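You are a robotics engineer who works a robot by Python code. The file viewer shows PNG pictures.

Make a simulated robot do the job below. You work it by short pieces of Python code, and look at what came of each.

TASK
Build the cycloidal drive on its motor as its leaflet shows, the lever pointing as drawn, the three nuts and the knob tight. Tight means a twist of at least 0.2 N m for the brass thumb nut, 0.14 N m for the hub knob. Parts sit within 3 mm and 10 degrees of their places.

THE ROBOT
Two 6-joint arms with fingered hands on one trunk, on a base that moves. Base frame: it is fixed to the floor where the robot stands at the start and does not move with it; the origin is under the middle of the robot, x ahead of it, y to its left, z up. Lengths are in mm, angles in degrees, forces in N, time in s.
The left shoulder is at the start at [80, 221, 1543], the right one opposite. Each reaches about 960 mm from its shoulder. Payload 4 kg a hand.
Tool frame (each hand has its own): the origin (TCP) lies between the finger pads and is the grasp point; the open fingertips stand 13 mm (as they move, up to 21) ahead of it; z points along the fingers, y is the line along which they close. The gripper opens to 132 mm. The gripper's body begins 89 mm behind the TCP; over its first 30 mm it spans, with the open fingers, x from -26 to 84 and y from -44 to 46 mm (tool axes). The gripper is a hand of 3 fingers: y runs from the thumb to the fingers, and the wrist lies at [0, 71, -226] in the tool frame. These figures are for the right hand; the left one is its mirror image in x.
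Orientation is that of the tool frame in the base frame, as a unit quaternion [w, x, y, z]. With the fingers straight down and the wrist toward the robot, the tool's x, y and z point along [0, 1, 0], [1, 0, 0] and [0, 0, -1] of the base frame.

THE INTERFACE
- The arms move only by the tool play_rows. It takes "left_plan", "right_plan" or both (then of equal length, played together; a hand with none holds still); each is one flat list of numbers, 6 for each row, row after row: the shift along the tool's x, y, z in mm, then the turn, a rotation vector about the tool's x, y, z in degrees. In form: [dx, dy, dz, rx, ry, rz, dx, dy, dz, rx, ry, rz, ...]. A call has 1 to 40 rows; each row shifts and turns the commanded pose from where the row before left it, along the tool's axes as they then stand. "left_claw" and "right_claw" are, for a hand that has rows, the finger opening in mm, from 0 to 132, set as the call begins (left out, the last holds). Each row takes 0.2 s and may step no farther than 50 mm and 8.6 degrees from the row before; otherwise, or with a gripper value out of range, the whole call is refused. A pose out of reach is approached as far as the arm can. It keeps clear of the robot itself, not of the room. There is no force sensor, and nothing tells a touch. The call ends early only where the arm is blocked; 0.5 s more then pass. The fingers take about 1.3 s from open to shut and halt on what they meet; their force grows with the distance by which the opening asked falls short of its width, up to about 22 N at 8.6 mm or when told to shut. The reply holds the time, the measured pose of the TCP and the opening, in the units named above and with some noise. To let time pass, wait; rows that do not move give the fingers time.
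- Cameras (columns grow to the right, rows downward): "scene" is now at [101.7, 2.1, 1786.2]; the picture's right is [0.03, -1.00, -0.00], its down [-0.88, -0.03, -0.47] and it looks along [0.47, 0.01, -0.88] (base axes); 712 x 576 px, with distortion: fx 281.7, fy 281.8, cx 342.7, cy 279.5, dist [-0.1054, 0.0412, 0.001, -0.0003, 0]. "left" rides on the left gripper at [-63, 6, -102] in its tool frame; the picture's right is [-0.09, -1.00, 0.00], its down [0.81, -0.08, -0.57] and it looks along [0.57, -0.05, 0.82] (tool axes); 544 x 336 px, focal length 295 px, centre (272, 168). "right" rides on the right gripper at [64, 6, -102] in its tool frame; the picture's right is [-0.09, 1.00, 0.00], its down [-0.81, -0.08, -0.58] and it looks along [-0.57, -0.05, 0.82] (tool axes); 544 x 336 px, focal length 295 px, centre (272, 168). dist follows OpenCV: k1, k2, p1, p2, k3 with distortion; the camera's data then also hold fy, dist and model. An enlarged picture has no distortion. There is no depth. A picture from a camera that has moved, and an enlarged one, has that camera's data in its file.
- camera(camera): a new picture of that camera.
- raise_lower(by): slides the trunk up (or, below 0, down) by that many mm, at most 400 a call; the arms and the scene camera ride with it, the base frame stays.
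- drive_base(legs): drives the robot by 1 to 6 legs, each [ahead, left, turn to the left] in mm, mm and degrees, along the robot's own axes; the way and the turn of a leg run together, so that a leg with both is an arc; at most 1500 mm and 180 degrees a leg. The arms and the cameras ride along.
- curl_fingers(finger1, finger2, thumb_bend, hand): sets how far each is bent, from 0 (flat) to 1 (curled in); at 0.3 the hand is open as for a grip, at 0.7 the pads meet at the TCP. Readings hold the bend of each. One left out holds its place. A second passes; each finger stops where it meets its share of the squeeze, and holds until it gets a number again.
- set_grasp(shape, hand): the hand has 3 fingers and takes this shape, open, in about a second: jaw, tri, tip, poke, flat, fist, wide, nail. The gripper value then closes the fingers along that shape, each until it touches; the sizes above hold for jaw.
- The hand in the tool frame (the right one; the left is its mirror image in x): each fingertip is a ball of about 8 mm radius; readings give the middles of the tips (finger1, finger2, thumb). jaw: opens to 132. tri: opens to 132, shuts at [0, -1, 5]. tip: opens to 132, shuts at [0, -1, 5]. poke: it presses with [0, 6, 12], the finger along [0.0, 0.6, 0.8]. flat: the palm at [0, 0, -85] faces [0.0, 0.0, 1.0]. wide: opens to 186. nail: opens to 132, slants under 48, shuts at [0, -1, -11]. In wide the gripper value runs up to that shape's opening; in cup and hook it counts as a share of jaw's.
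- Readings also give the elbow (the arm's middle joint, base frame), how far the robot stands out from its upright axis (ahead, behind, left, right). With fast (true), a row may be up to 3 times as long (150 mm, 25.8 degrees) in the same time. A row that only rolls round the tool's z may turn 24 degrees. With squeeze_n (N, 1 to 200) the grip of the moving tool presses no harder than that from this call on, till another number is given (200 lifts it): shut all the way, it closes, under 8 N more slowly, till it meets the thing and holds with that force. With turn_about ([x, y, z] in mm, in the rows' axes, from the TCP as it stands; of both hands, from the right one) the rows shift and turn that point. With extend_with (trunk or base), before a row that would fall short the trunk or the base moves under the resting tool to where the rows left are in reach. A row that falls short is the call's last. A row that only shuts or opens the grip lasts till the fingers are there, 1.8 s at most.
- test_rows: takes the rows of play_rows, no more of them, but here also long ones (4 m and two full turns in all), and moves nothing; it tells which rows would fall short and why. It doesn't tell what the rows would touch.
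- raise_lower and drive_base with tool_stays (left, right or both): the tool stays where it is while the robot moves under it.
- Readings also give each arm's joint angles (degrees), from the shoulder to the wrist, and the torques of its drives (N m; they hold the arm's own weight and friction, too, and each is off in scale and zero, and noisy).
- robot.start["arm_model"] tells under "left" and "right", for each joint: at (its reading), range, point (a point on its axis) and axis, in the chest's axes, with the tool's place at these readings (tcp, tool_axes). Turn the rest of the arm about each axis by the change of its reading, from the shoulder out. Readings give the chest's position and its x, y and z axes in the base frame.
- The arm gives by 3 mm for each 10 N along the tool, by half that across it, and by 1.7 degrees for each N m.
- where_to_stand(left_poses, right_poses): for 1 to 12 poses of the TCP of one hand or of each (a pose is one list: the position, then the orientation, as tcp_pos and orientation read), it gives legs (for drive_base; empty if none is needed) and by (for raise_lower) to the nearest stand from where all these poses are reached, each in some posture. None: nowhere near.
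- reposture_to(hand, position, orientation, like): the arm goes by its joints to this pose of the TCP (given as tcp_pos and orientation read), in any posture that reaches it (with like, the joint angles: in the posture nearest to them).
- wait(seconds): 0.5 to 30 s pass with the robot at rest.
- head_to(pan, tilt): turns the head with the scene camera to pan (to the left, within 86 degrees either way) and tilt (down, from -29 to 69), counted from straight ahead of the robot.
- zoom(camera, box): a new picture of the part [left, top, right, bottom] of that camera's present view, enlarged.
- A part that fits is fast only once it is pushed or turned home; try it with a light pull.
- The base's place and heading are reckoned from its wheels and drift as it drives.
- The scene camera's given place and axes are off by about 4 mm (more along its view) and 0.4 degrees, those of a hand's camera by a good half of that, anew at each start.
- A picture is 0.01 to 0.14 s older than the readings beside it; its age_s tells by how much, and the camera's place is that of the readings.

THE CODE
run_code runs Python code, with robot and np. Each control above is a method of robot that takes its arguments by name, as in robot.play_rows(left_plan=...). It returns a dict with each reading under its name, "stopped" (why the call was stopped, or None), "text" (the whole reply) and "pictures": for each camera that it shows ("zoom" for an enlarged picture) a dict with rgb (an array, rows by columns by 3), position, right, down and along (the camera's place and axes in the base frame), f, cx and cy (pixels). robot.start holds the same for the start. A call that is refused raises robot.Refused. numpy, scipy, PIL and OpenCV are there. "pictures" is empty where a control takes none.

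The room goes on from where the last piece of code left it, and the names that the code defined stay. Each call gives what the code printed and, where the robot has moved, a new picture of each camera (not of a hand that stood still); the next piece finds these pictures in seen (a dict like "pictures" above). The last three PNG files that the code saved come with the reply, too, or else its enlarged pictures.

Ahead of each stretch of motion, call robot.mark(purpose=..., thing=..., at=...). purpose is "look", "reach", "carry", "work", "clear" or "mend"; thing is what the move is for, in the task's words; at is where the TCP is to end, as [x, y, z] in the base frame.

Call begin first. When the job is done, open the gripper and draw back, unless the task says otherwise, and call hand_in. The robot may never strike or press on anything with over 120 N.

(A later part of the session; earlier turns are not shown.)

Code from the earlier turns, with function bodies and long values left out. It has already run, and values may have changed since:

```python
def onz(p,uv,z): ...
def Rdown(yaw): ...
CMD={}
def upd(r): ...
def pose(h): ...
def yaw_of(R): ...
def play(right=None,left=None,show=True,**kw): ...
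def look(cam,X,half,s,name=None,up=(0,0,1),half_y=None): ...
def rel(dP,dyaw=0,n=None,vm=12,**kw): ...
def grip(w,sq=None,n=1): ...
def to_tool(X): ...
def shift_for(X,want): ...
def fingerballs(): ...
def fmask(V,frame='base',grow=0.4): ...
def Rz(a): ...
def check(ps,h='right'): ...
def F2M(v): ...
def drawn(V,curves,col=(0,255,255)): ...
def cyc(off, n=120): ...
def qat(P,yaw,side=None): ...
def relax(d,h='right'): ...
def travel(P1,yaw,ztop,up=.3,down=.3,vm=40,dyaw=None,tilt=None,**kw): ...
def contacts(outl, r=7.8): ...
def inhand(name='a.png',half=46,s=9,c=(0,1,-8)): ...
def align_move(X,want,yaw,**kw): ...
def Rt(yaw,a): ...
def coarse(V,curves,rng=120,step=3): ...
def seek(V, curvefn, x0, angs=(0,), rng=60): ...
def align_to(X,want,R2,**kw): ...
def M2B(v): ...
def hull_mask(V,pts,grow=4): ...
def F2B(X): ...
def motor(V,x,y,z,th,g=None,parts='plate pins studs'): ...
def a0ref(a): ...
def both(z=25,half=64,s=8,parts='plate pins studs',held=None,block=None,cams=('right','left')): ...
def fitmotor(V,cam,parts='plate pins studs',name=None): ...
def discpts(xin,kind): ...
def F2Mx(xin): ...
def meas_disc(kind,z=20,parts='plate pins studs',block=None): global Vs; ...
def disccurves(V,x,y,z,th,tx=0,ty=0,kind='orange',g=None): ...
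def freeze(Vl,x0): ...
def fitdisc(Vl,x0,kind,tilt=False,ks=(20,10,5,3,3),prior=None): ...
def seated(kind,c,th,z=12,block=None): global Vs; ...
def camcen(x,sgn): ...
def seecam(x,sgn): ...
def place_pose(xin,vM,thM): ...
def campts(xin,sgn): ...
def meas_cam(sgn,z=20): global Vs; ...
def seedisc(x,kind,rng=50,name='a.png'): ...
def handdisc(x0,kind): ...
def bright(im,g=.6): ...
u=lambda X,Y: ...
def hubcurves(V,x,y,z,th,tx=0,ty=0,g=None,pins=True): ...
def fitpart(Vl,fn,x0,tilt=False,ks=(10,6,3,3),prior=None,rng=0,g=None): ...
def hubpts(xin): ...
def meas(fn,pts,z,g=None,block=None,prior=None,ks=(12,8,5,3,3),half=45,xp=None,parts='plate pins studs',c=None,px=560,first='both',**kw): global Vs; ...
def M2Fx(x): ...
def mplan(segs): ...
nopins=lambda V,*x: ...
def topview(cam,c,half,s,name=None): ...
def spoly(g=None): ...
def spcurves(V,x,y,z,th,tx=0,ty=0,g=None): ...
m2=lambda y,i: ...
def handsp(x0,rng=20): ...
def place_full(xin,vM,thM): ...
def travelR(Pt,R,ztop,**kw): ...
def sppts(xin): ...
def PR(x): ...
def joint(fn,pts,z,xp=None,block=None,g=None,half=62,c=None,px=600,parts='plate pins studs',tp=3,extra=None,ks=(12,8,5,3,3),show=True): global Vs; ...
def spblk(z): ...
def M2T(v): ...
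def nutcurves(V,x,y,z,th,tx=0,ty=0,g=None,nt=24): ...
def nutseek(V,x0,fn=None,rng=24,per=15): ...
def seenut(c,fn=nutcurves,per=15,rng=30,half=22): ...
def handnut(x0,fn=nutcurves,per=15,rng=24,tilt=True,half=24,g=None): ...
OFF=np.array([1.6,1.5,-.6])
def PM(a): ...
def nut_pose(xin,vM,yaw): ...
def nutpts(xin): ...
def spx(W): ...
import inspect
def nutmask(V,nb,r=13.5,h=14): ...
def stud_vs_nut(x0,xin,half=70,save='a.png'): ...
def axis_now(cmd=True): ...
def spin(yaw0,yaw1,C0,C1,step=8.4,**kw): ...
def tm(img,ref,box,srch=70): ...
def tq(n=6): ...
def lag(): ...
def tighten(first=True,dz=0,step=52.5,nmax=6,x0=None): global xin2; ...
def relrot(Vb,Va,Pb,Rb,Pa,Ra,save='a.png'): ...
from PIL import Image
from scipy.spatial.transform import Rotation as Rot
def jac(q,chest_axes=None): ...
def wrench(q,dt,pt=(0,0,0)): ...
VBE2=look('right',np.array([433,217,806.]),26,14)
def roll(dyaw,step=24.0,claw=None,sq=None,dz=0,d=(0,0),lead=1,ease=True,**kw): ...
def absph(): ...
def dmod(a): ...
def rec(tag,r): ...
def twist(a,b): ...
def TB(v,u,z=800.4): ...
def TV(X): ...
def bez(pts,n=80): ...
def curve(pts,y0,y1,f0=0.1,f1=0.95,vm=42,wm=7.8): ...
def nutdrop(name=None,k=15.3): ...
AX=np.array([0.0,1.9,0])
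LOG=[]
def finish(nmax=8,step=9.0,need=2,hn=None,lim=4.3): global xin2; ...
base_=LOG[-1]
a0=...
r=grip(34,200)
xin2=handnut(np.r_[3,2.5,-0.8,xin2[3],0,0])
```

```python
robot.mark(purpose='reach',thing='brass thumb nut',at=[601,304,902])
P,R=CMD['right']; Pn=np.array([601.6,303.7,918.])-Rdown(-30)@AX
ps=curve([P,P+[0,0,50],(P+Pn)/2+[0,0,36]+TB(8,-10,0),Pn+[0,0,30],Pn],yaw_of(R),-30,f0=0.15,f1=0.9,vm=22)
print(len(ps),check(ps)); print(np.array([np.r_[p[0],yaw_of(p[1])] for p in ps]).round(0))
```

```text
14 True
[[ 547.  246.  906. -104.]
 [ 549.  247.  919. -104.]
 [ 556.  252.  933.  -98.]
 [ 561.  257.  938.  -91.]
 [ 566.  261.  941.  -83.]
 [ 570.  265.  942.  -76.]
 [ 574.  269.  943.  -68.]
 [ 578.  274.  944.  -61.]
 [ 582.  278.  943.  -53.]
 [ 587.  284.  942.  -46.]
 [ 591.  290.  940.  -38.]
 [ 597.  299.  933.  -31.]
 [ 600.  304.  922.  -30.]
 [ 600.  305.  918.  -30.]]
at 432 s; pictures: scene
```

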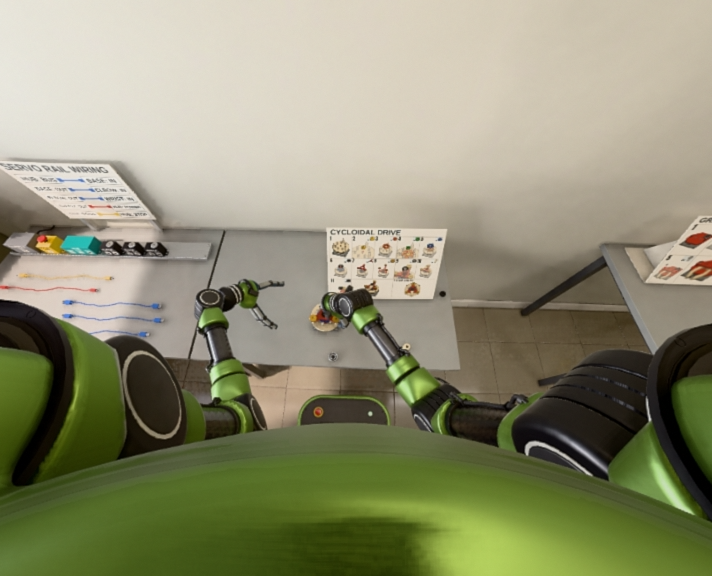

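```python
r=play(right=ps)
nb=pose('right')[0]+pose('right')[1]@np.array([1.6,3.2,16.5]); c=seenut(nb)
dP=shift_for(np.array(c[:3]),np.array([2.8,3.2,0.7])); print(dP)
if np.linalg.norm(dP[:2])<5 and abs(dP[2]+16)<3:
    dP[2]=np.clip(dP[2],-16.8,-15.2)
    P,R=CMD['right']; r=play(right=[(P+dP*np.array([1,1,f]),R) for f in (0.35,0.8,1)])
    xin2=handnut(np.r_[3.2,2.8,-0.7,0,0,0]); rec('open',r); base_=LOG[-1]
```

```text
right t 435.7 pos [596.8 304.4 916.5] err [-3.15 -0.25 -1.5 ] rot err [ 0.06 -0.1   0.41] yaw -29.6 w 33.4
[602.97 303.29 901.58   0.34] (0.83, 51, 154) [ 4.2   4.13 15.34]
[  1.54   0.75 -14.64]
right t 436.7 pos [599.3 304.9 902.5] err [-2.19 -0.5  -0.3 ] rot err [ 0.06 -0.1   0.16] yaw -29.8 w 33.4
in hand [ 3.01  1.69 -1.38  5.05 -0.82  0.16] (0.52, 127, 152)
   open tau [-0.51 17.58  0.38  5.35  0.42 -0.16 -0.17] lag 0.16 ph 5.2
at 437 s; pictures: scene, right, a.png
```

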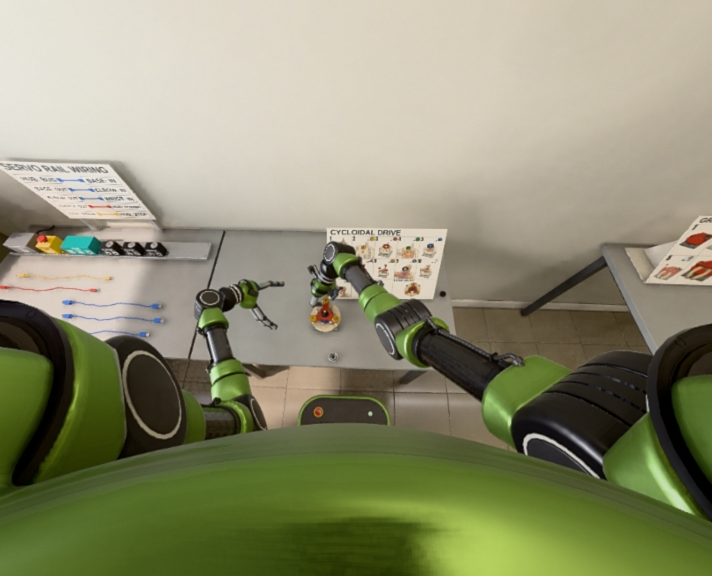

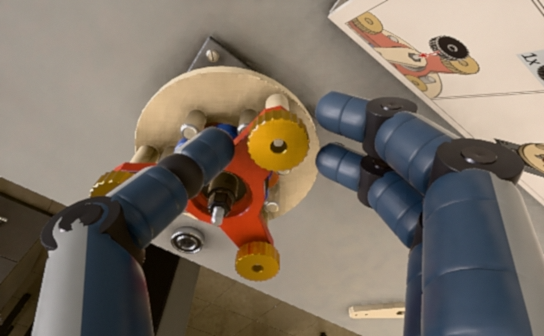

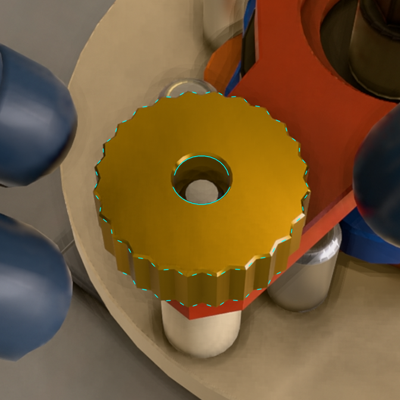

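```python
robot.mark(purpose='work',thing='brass thumb nut',at=[600,304,902])
r=rel([-0.6,-1.0,-0.7],n=1,right_claw=0,squeeze_n=200)
a0=absph()
r=roll(-9,step=5,ease=False); xin2=handnut(xin2+[0,0,0,9,0,0]); rec('load',r); print(twist(LOG[-1],base_))
a0=absph(); still=0
for i in range(8):
    r=roll(-8,step=4,lead=0,ease=False); xin2=handnut(xin2); rec('load',r); a=absph(); turned=(a0-a+2.5)%15-2.5; a0=a
    print('   turned',round(turned,1),'twist',twist(LOG[-1],base_))
    if xin2[2]<-2.6 or abs(xin2[1]-1.6)>4.8: break
    if i>=1 and lag()>1.05: break
    if i>=3 and turned<2: break
```

```text
right t 437.7 pos [598.1 302.7 901.3] err [-2.79 -1.7  -0.8 ] rot err [-0.04 -0.16  0.16] yaw -29.8 w 17.2
t 439.0 stopped None axis [599.09 301.72 900.4 ] cmd [602.54 303.45 902.1 ] yaw -38.56 lag 0.44 w 18.3 tq 0.15 left [80.0, -30.0]
in hand [ 3.59  3.35 -0.16 27.63 -0.69 -0.76] (0.72, 80, 90)
   load tau [ 0.24 16.5   0.33  6.28  0.59 -0.04  0.15] lag 0.44 ph 4.1
(np.float64(0.369), np.float64(-0.4), array([ 0.08, -0.09,  0.34]))
t 439.9 stopped None axis [599.11 301.83 900.41] cmd [602.54 303.45 902.1 ] yaw -46.21 lag 0.79 w 18.4 tq -0.12 left [70.0, -40.0]
in hand [ 3.49  3.23 -0.15 28.05 -0.49 -0.37] (0.55, 80, 95)
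   load tau [ 0.82 17.42  0.23  7.31  0.19  0.68 -0.12] lag 0.79 ph 11.8
   turned 7.2 twist (np.float64(0.369), np.float64(2.5), array([-0.39,  0.57,  0.54]))
t 440.8 stopped None axis [600.9  304.45 901.2 ] cmd [602.54 303.45 902.1 ] yaw -54.62 lag 0.38 w 17.9 tq 0.19 left [60.0, -40.0]
in hand [ 3.63  1.55 -0.28 35.66  0.05 -0.99] (0.51, 66, 87)
   load tau [-0.85 14.13  0.3   6.01  0.64 -0.37  0.19] lag 0.38 ph 11.0
   turned 0.8 twist (np.float64(0.263), np.float64(-1.7), array([ 0.12, -0.39,  0.14]))
t 441.7 stopped None axis [601.09 304.02 901.41] cmd [602.54 303.45 902.1 ] yaw -61.98 lag 1.02 w 17.2 tq 0.46 left [60.0, -50.0]
in hand [ 3.38  0.49 -0.41 42.82  0.94 -0.84] (0.49, 66, 91)
   load tau [-1.65 12.79  0.41  5.7   0.73 -0.69  0.46] lag 1.02 ph 10.8
   turned 0.2 twist (np.float64(0.389), np.float64(-3.5), array([ 0.04, -0.81,  0.14]))
t 442.6 stopped None axis [601.85 304.51 901.3 ] cmd [602.54 303.45 902.1 ] yaw -70.08 lag 0.92 w 17.1 tq 0.78 left [50.0, -60.0]
in hand [ 3.36  0.1  -0.82 46.04 -1.05 -0.29] (0.5, 84, 94)
   load tau [-1.3  10.89  0.36  5.12  0.76 -1.09  0.78] lag 0.92 ph 6.0
   turned 4.9 twist (np.float64(0.551), np.float64(-5.6), array([-0.28, -1.29,  0.15]))
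t 443.5 stopped None axis [602.1  304.44 901.3 ] cmd [602.54 303.45 902.1 ] yaw -77.95 lag 1.05 w 17.0 tq 0.73 left [40.0, -70.0]
in hand [ 3.5  -0.13 -0.85 47.32 -0.67 -0.34] (0.52, 85, 90)
   load tau [-2.39 11.34  0.37  5.68  1.   -0.82  0.73] lag 1.05 ph 14.4
   turned 6.6 twist (np.float64(0.596), np.float64(-4.7), array([-0.1 , -1.09,  0.26]))
t 444.5 stopped None axis [602.23 303.5  901.11] cmd [602.54 303.45 902.1 ] yaw -85.99 lag 1.01 w 17.0 tq 0.9 left [30.0, -70.0]
in hand [ 3.4  -0.13 -0.88 48.5  -0.96 -0.24] (0.43, 84, 92)
   load tau [-2.58 10.54  0.4   5.85  1.14 -1.    0.9 ] lag 1.01 ph 7.5
   turned 6.9 twist (np.float64(0.708), np.float64(-5.6), array([-0.3 , -1.29,  0.31]))
t 445.5 stopped None axis [603.76 303.01 902.38] cmd [602.54 303.45 902.1 ] yaw -94.36 lag 0.64 w 17.5 tq 1.05 left [20.0, -80.0]
in hand [ 3.2  -1.9  -0.44 57.66 -0.55 -1.87] (0.48, 69, 82)
   load tau [-5.43 10.03  0.23  5.66  1.97 -1.32  1.05] lag 0.64 ph 8.3
   turned -0.8 twist (np.float64(0.553), np.float64(-8.5), array([ 0.08, -1.95, -0.05]))
at 445 s; pictures: scene, right, a.png
```

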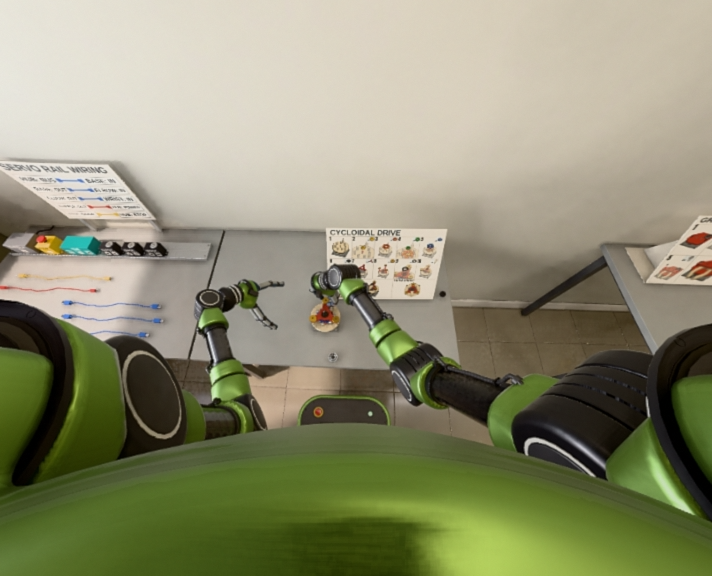

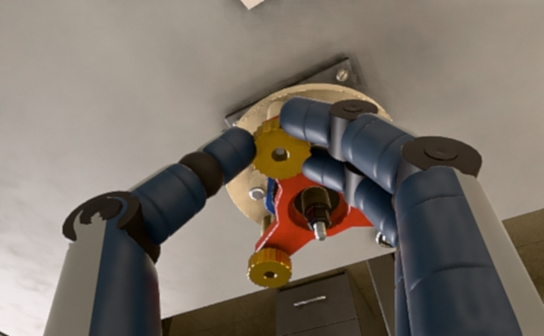

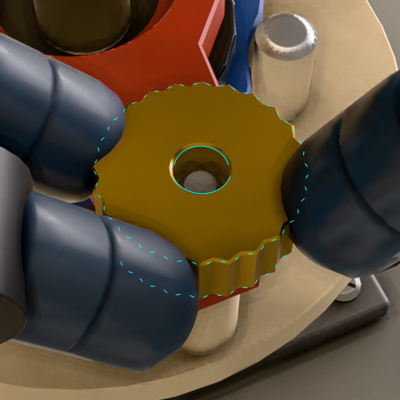

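```python
robot.mark(purpose='clear',thing='brass thumb nut',at=[600,304,915])
r=grip(34,200); xin2=handnut(np.r_[3,2.5,-0.8,xin2[3],0,0]); rec('free',r); print('twist',twist(LOG[-2],LOG[-1]))
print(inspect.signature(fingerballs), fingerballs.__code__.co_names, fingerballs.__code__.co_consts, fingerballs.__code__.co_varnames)
Image.fromarray(VBE2['rgb']).save('b.png')
V=look('left',np.array([436,222,806.]),24,14,'c.png')
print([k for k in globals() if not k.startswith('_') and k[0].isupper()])
```

```text
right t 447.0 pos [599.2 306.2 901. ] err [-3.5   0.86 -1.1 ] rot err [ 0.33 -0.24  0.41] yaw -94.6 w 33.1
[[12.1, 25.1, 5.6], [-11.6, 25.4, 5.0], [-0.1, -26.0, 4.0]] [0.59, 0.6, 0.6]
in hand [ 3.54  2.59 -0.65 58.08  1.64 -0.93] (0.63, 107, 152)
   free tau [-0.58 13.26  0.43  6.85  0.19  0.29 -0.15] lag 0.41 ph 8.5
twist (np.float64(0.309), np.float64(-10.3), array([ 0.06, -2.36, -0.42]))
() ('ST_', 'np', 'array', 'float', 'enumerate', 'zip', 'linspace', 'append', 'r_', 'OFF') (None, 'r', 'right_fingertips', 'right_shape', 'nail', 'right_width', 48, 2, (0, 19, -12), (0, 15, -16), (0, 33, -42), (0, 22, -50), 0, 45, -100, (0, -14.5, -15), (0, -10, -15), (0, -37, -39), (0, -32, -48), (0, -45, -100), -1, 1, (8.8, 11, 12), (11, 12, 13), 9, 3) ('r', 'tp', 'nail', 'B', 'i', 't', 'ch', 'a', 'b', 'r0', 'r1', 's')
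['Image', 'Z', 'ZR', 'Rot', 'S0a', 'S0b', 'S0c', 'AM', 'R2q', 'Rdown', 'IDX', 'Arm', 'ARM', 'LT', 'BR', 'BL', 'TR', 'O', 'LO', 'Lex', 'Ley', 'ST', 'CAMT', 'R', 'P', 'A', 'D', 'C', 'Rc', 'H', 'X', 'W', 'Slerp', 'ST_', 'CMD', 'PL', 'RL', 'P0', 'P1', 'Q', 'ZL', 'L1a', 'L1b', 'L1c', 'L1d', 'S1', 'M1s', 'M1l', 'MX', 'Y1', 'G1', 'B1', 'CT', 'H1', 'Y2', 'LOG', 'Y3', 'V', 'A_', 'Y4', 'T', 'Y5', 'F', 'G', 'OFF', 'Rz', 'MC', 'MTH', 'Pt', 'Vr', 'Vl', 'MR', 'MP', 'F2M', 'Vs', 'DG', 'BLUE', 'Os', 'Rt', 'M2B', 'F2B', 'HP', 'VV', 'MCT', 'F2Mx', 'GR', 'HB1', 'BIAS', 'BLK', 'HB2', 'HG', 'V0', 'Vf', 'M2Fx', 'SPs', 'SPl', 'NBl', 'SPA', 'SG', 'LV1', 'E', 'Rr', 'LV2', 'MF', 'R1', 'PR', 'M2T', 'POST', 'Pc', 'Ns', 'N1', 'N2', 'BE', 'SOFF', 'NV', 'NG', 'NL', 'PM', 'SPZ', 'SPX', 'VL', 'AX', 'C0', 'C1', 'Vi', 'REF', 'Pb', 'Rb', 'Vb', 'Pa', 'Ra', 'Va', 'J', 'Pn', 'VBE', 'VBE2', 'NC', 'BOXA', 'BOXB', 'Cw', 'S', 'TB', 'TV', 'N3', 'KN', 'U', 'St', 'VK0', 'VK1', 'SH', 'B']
at 447 s; pictures: scene, right, a.png, b.png, c.png
```

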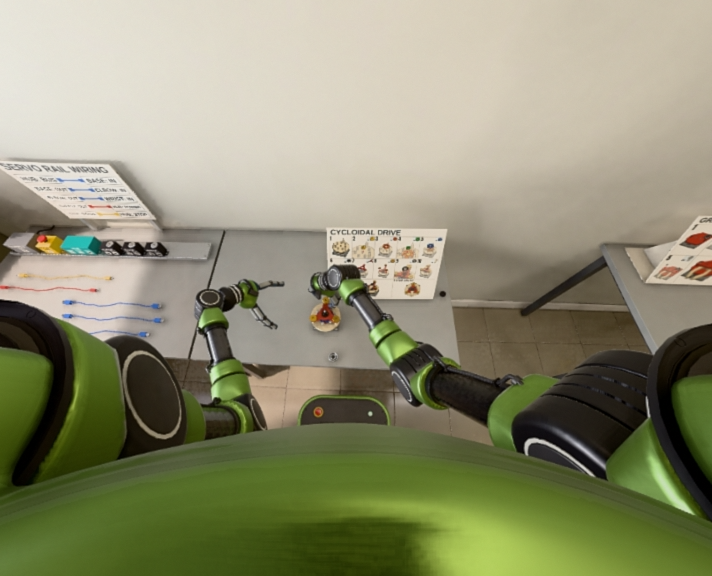

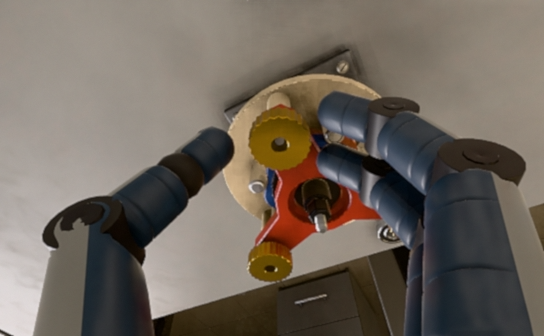

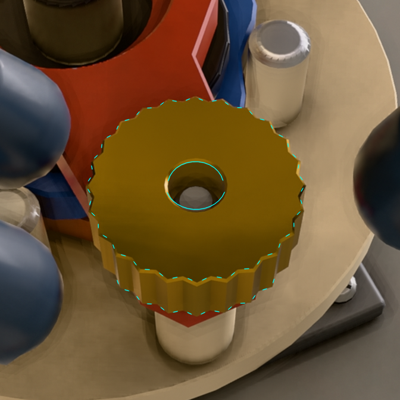

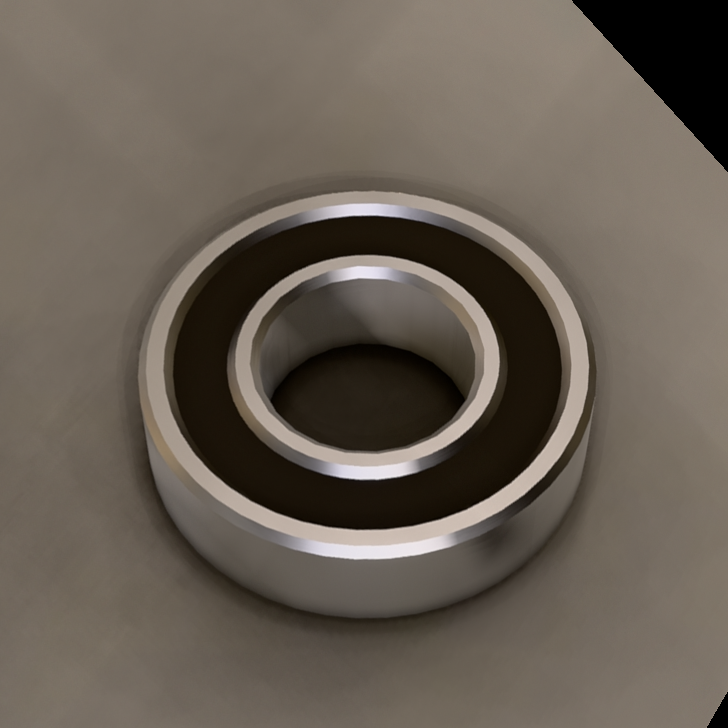

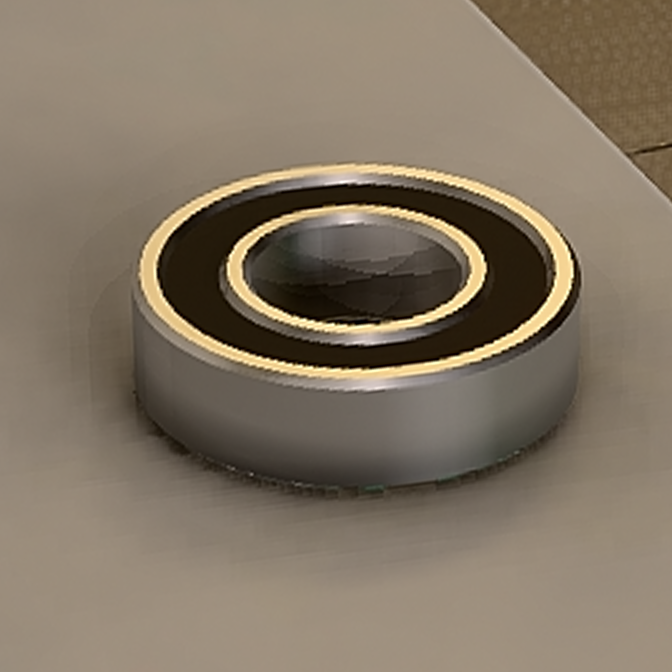

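```python
BEa=onz(VBE2,(367,361),809.6); print(BEa, onz(V,(356,271),810.2))
BEt=BEa-Rdown(93)@OFF+[-0.5,1.5,0]; print(BEt)
yaw=-95; Pn=np.r_[BEt[:2]+[2.5,0.5],862]-Rdown(yaw)@np.array([0,-1.0,0])
P,R=CMD['right']
ps=curve([P,P+[0,0,70],np.array([540,270,960]),np.r_[Pn[:2]-[8,4],975],Pn+[0,0,50],Pn],yaw_of(R),yaw,vm=36)
print(len(ps),check(ps)); print(np.array([np.r_[p[0],yaw_of(p[1])] for p in ps]).round(0))
print(qat(np.r_[Pn[:2],799],yaw))
```

```text
[431.61 218.99 809.6 ] [434.36 220.16 810.2 ]
[432.78 219.07 809.  ]
11 True
[[602. 305. 909. -95.]
 [598. 303. 927. -95.]
 [577. 291. 948. -95.]
 [549. 276. 956. -95.]
 [520. 262. 957. -95.]
 [491. 247. 953. -95.]
 [464. 233. 941. -95.]
 [443. 223. 919. -95.]
 [436. 219. 888. -95.]
 [435. 219. 869. -95.]
 [435. 219. 862. -95.]]
(-160, array([-43.,  -5.,  69.,  32., -31., 133.]), np.float64(0.0))
at 447 s; pictures: scene
```

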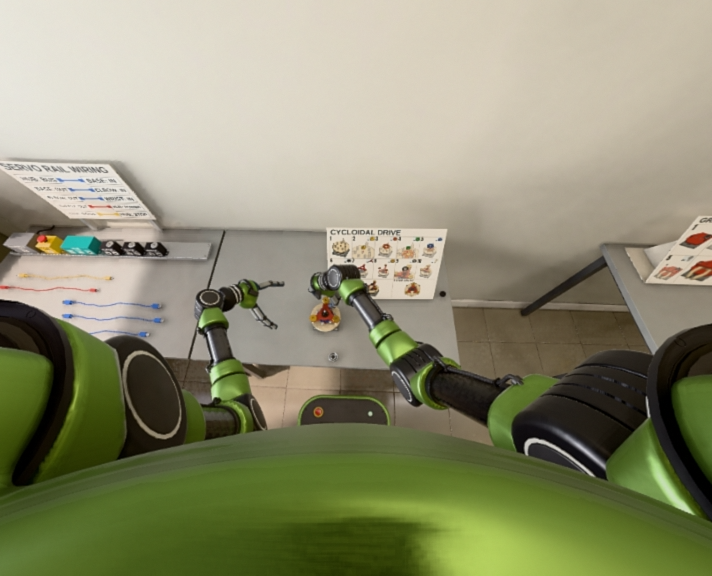

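```python
robot.mark(purpose='reach',thing='bearing',at=[434,219,799])
r=play(right=[(P+[0,0,10],R),(P+[0,0,28],R),(P+[-3,-1.5,36],R)])
r=robot.set_grasp(shape='nail',hand='right'); upd(r)
P,R=CMD['right']; Pn[2]=826
ps=curve([P,np.array([540,270,950]),np.r_[Pn[:2]-[12,6],965],Pn+[-6,-3,90],Pn+[0,0,50],Pn],yaw_of(R),yaw,vm=38)
print(len(ps),check(ps)); print(np.array([np.r_[p[0],yaw_of(p[1])] for p in ps]).round(0))
r=play(right=ps,right_claw=43); print(r['right_fingertips'])
V=look('right',BEt,26,14,'a.png')
```

```text
right t 448.1 pos [597.4 304.5 937.2] err [-2.3   0.66 -0.9 ] rot err [-0.02 -0.46  0.3 ] yaw -94.7 w 33.1
10 True
[[593. 300. 939. -95.]
 [574. 290. 943. -95.]
 [542. 273. 946. -95.]
 [509. 256. 947. -95.]
 [477. 239. 942. -95.]
 [448. 225. 925. -95.]
 [435. 218. 892. -95.]
 [435. 218. 855. -95.]
 [435. 219. 833. -95.]
 [435. 219. 826. -95.]]
right t 451.5 pos [432.3 217.9 827.4] err [-2.9  -0.68  1.4 ] rot err [-0.12 -0.22  0.41] yaw -94.6 w 43.2
[[11.5, 29.8, -11.4], [-12.1, 29.1, -10.9], [0.3, -29.3, -11.9]]
at 451 s; pictures: scene, right, a.png
```

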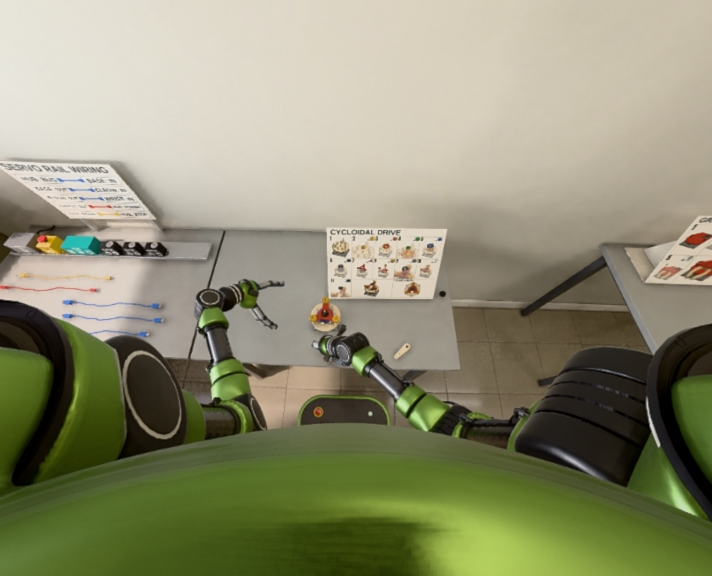

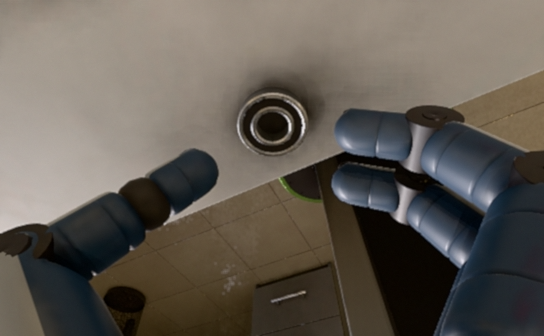

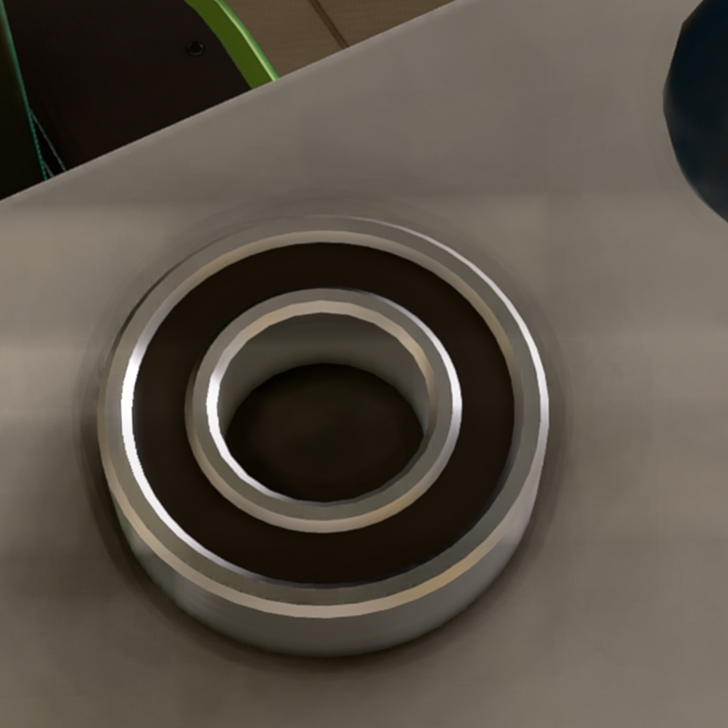

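```python
def ring(r,z,a0=0,a1=360,n=48):
    a=np.radians(np.linspace(a0,a1,max(6,int(n*(a1-a0)/360)))); return np.c_[r*np.cos(a),r*np.sin(a),np.full(len(a),float(z))]
def placed(C,x,y,z,th,tx,ty):
    M=Rot.from_rotvec(np.radians([tx,ty,0])).as_matrix()@Rz(th)
    return [c@M.T+[x,y,z] for c in C]
def eyeaz(V,x,y):
    e=V.get('eye',V['position']); return np.degrees(np.arctan2(e[1]-y,e[0]-x))
def becurves(V,x,y,z,th,tx=0,ty=0,g=None):
    a=round(eyeaz(V,x,y)/5)*5
    C=[ring(13.6,-0.6,a+60,a+300),ring(9.9,-0.6,a-130,a+130),ring(7.5,-0.7,a+60,a+300),ring(16,-0.6,a+70,a+290),ring(16,-8.4,a-65,a+65)]
    return placed(C,x,y,z,0,tx,ty)
x0=onz(V,(323,403),809.4); fmask(V)
o=fitpart([V],becurves,np.r_[x0,0],ks=(10,6,3,3),prior=(9,9,0.8,9)); print(x0,o[0],o[1],to_tool(o[0][:3]))
drawn(V,becurves(V,*o[0])).save('a.png'); BEc=o[0][:3]
```

```text
[435.45 215.57 809.4 ] [434.83 215.64 808.67   0.  ] (0.49, 134, 144) [ 2.04  0.67 17.74]
at 451 s; pictures: a.png
```

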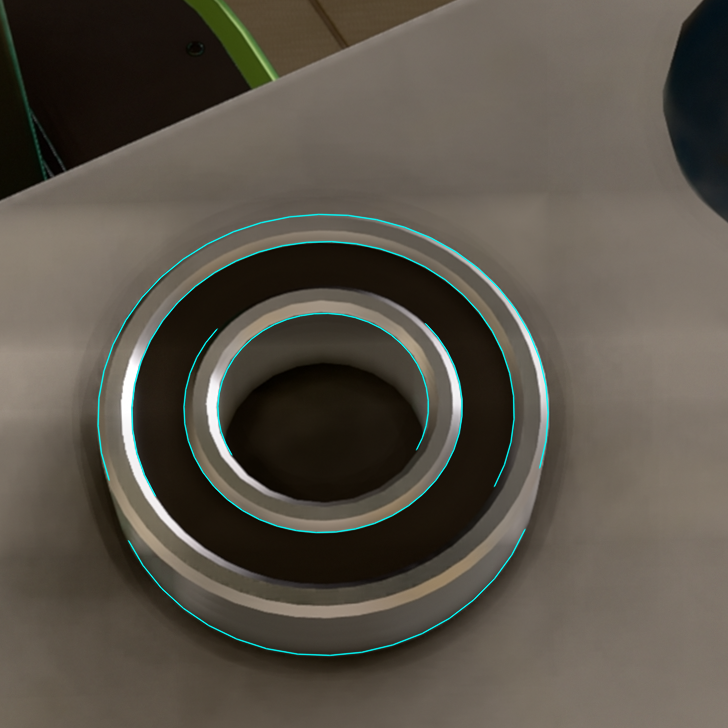

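```python
def handpart(fn,x0,half=28,prior=(9,9,1.5,9),tilt=True,save='a.png',ks=(12,8,5,3,3)):
    V=inhand(None,half=half,s=12,c=(x0[0],x0[1],x0[2]-3))
    o=fitpart([V],fn,np.array(x0,float)[:6 if tilt else 4],tilt=tilt,ks=ks,prior=tuple(prior)+((4,4) if tilt else ()))
    print('in hand',o[0],o[1]); drawn(V,fn(V,*o[0])).resize((560,560)).save(save); return np.r_[o[0],0,0][:6]
dP=shift_for(BEc,np.array([1.6,3.0,-11.9])); print(dP)
P,R=CMD['right']
r=play(right=[(P+dP*np.array([1,1,f]),R) for f in (0.35,0.7,0.9,1)])
print(r['right_fingertips'])
xin=handpart(becurves,[3.0,1.6,11.2,0,0,0])
Vl=look('left',np.array([435,221,810.]),40,10,'b.png')
```

```text
[  0.79   2.11 -29.65]
right t 452.7 pos [435.7 220.9 798.1] err [-0.28  0.22  1.75] rot err [ 0.1  -0.35  0.3 ] yaw -94.7 w 43.3
[[11.5, 29.8, -11.4], [-12.1, 29.1, -10.9], [-0.7, -30.5, -12.7]]
in hand [ 3.72  0.29 10.42  0.    2.25  2.92] (0.79, 73, 144)
at 453 s; pictures: scene, right, a.png, b.png
```

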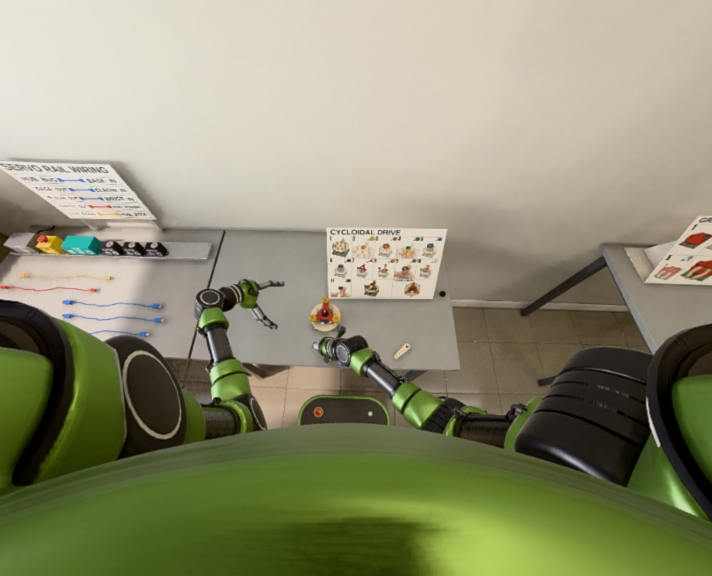

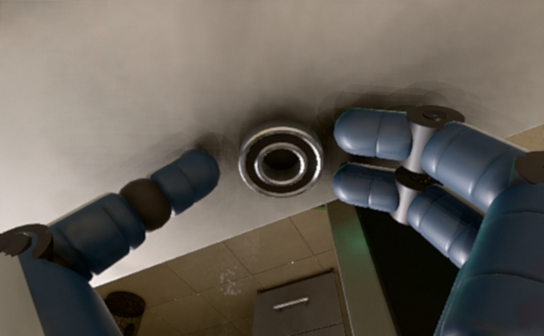

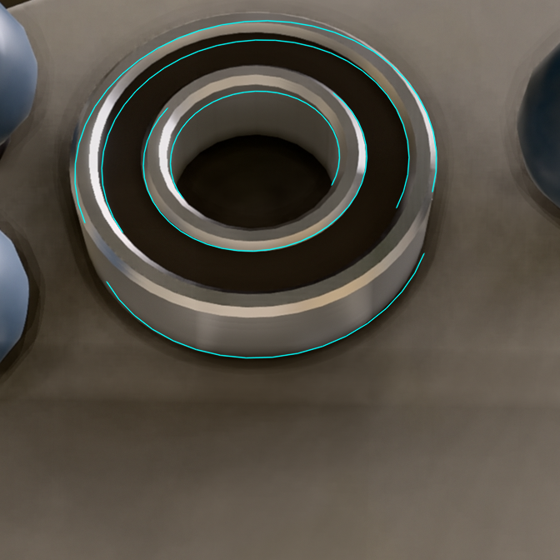

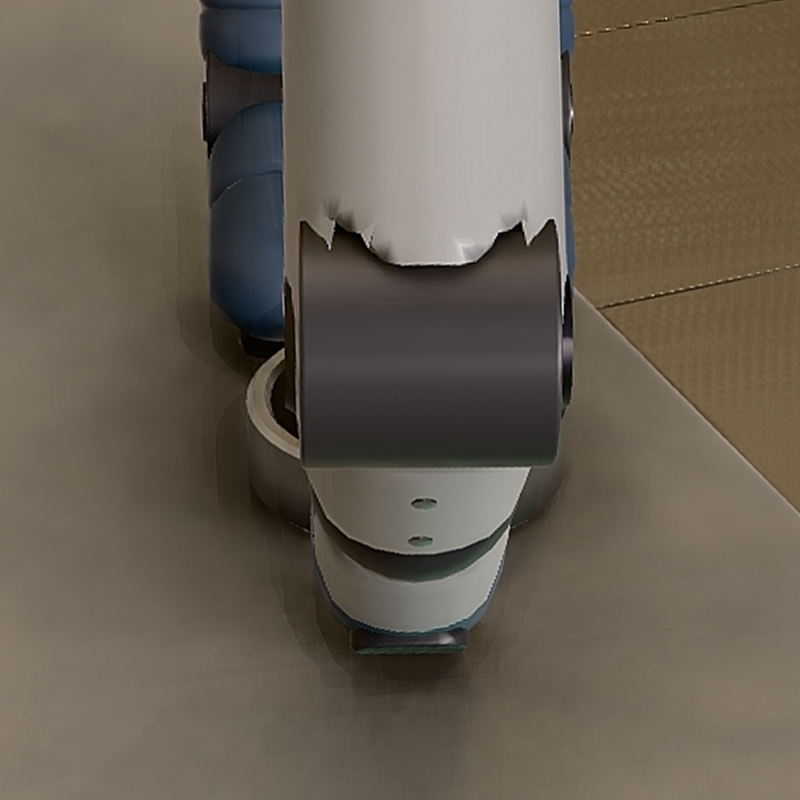

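```python
def handpart(fn,x0,half=28,prior=(9,9,1.5,9),tilt=True,save='a.png',ks=(8,5,3,3),rng=30):
    V=inhand(None,half=half,s=12,c=(x0[1],x0[0],-x0[2]+3))
    o=fitpart([V],fn,np.array(x0,float)[:4],ks=ks,prior=tuple(prior),rng=rng)
    if tilt: o=fitpart([V],fn,np.r_[o[0],0,0],tilt=True,ks=(5,3,3),prior=tuple(prior)+(4,4))
    print('in hand',o[0],o[1]); drawn(V,fn(V,*o[0])).resize((560,560)).save(save); return np.r_[o[0],0,0][:6]
xin=handpart(becurves,[3.7,-0.2,10.8,0,0,0],save='b.png')
r=grip(0,5); robot.wait(seconds=0.5)
P,R=CMD['right']
robot.mark(purpose='carry',thing='bearing',at=[555,289,888])
r=play(right=[(P+[0,0,3],R),(P+[0,0,10],R)]); print(r['right_fingertips'])
xin=handpart(becurves,[3.0,1.0,10.8,0,0,0])
Vl=look('left',np.array([435,221,815.]),40,10,'c.png')
```

```text
in hand [ 3.8   0.8  11.6   0.   -0.02 -0.14] (0.5, 133, 144)
right t 453.6 pos [434.  220.6 798.4] err [-1.98 -0.08  2.05] rot err [ 0.1  -0.35  0.3 ] yaw -94.7 w 27.6
[[12.0, 20.6, -11.2], [-12.4, 21.2, -10.9], [-0.9, -23.6, -13.0]] [0.68, 0.68, 0.48]
right t 455.0 pos [434.5 218.  806.4] err [-1.48 -2.68  0.05] rot err [ 0.11 -0.    0.3 ] yaw -94.7 w 24.8
[[12.2, 19.6, -11.0], [-11.9, 20.0, -9.8], [-0.4, -22.2, -11.8]]
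in hand [ 1.94  1.4  11.12 -0.    0.27 -1.83] (0.51, 112, 122)
at 455 s; pictures: scene, right, b.png, a.png, c.png
```

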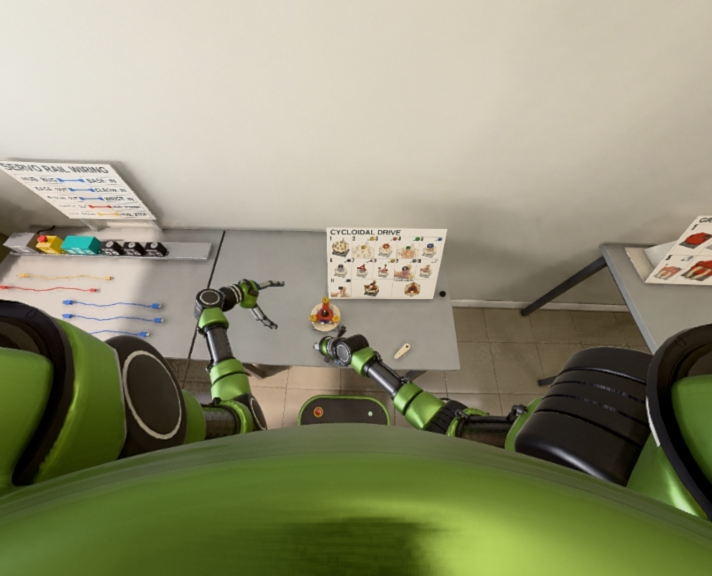

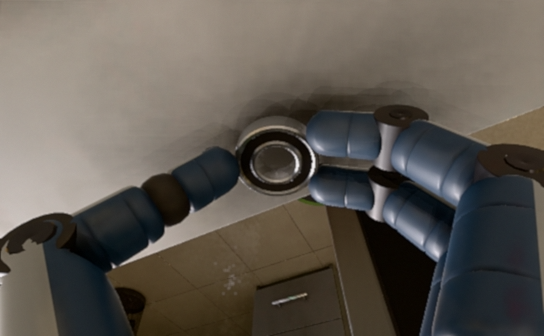

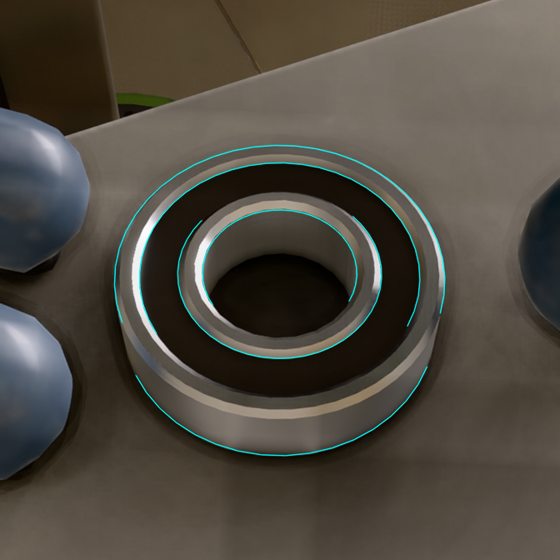

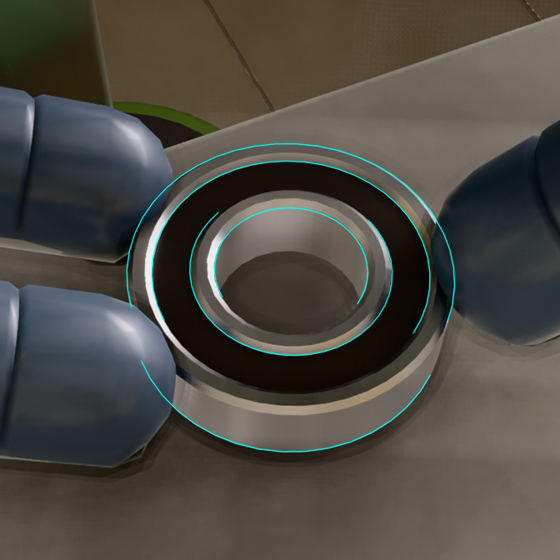

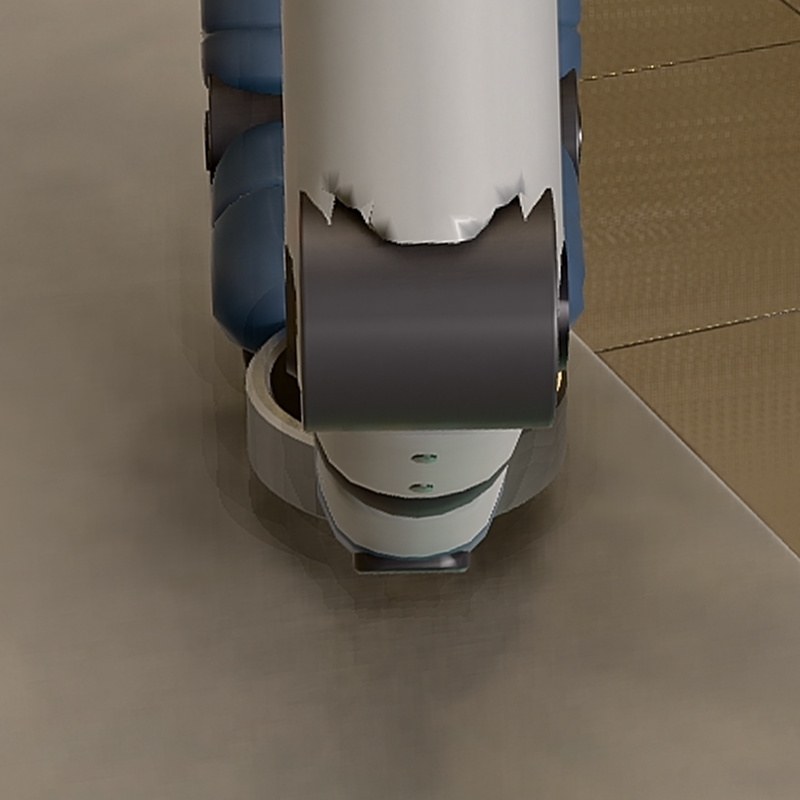

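```python
VH=look('left',np.array([554,294.3,895]),30,16,'b.png')
yaw=-102.8; ab=np.array([xin[1]-1.6,xin[0]-1.5,0])
Pn=np.array([558.0,289.5,915.0])-Rdown(yaw)@ab
P,R=CMD['right']
ps=curve([P,P+[-4,-2,90],P+[5,3,150],np.r_[Pn[:2]-[50,30],945],Pn+[0,0,22],Pn],yaw_of(R),yaw,vm=34)
print(len(ps),check(ps)); print(np.array([np.r_[p[0],yaw_of(p[1])] for p in ps]).round(0))
```

```text
10 True
[[ 436.  221.  813.  -95.]
 [ 435.  220.  832.  -95.]
 [ 437.  221.  865.  -96.]
 [ 444.  225.  896.  -97.]
 [ 461.  235.  922.  -99.]
 [ 487.  249.  936. -100.]
 [ 515.  265.  938. -102.]
 [ 543.  281.  932. -103.]
 [ 557.  289.  921. -103.]
 [ 558.  290.  915. -103.]]
at 455 s; pictures: scene, b.png
```

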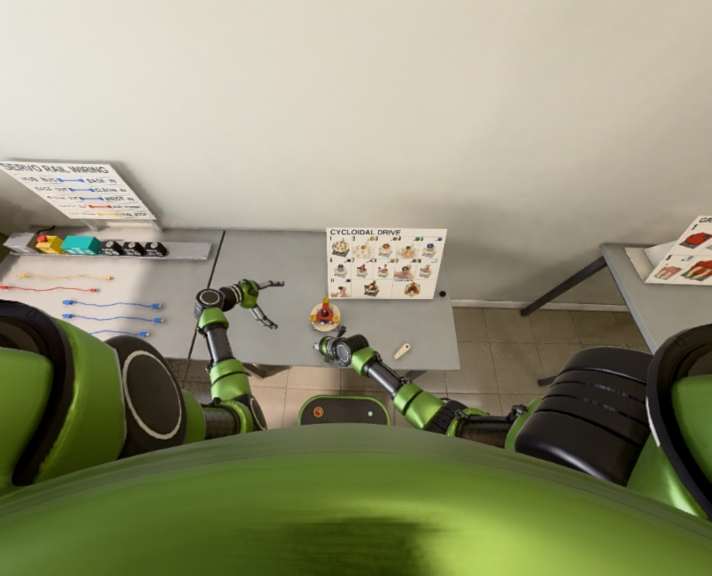

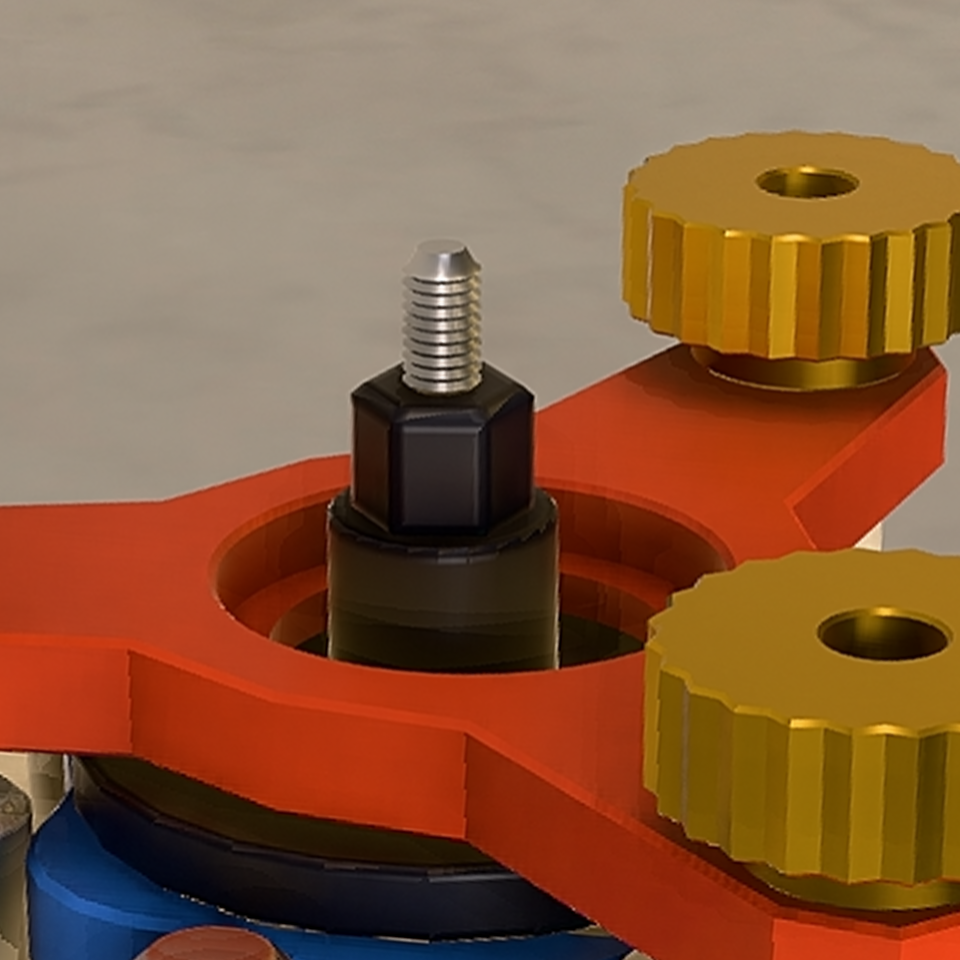

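```python
Pn=Pn+TB(1.5,0,0)
ps=curve([P,P+[-4,-2,90],P+[5,3,150],np.r_[Pn[:2]-[50,30],945],Pn+[0,0,22],Pn],yaw_of(R),yaw,vm=34)
r=play(right=ps)
xin=handpart(becurves,xin)
def spider_now(x0,held=None,half=66,save='c.png'):
    V=look('right',np.array(x0[:3]),half,8); fmask(V)
    for k in range(3):
        a=np.radians(x0[3]+120*k); V['mask']=V['mask']|nutmask(V,np.array([x0[0]+47*np.cos(a),x0[1]+47*np.sin(a),x0[2]+14]),r=14.5)
    if held is not None: V['mask']=V['mask']|hull_mask(V,held)
    o=fitpart([V],spcurves,np.array(x0,float),tilt=True,ks=(20,14,8,5,3,3),prior=(9,9,9,9,0.2,0.2))
    drawn(V,spcurves(V,*o[0])).resize((900,900)).save(save); print('spider',o[0],o[1]); return o[0],V
bb=F2B(xin[:3])[0]; held=np.vstack([ring(16.5,0)+bb,ring(16.5,-9)+bb])
xs,V=spider_now(np.array([557,286,887,-103,0,0.]),held)
print('bearing top',bb,'rel spider (v,u,z)',TV(bb-xs[:3]))
Vl=look('left',np.array([554,294.3,903]),36,12,'b.png')
```

```text
right t 457.4 pos [557.5 288.  914.7] err [-2.22 -2.33 -0.3 ] rot err [-0.13 -0.1   0.63] yaw -102.2 w 24.7
in hand [ 1.85  1.38 10.99 -0.    0.26 -1.94] (0.51, 115, 122)
spider [ 556.42  286.2   889.19 -104.11   11.79    0.08] (0.81, 43, 92)
bearing top [557.13 285.98 926.91] rel spider (v,u,z) [ 0.61 -0.42 37.72]
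at 457 s; pictures: scene, right, a.png, c.png, b.png
```

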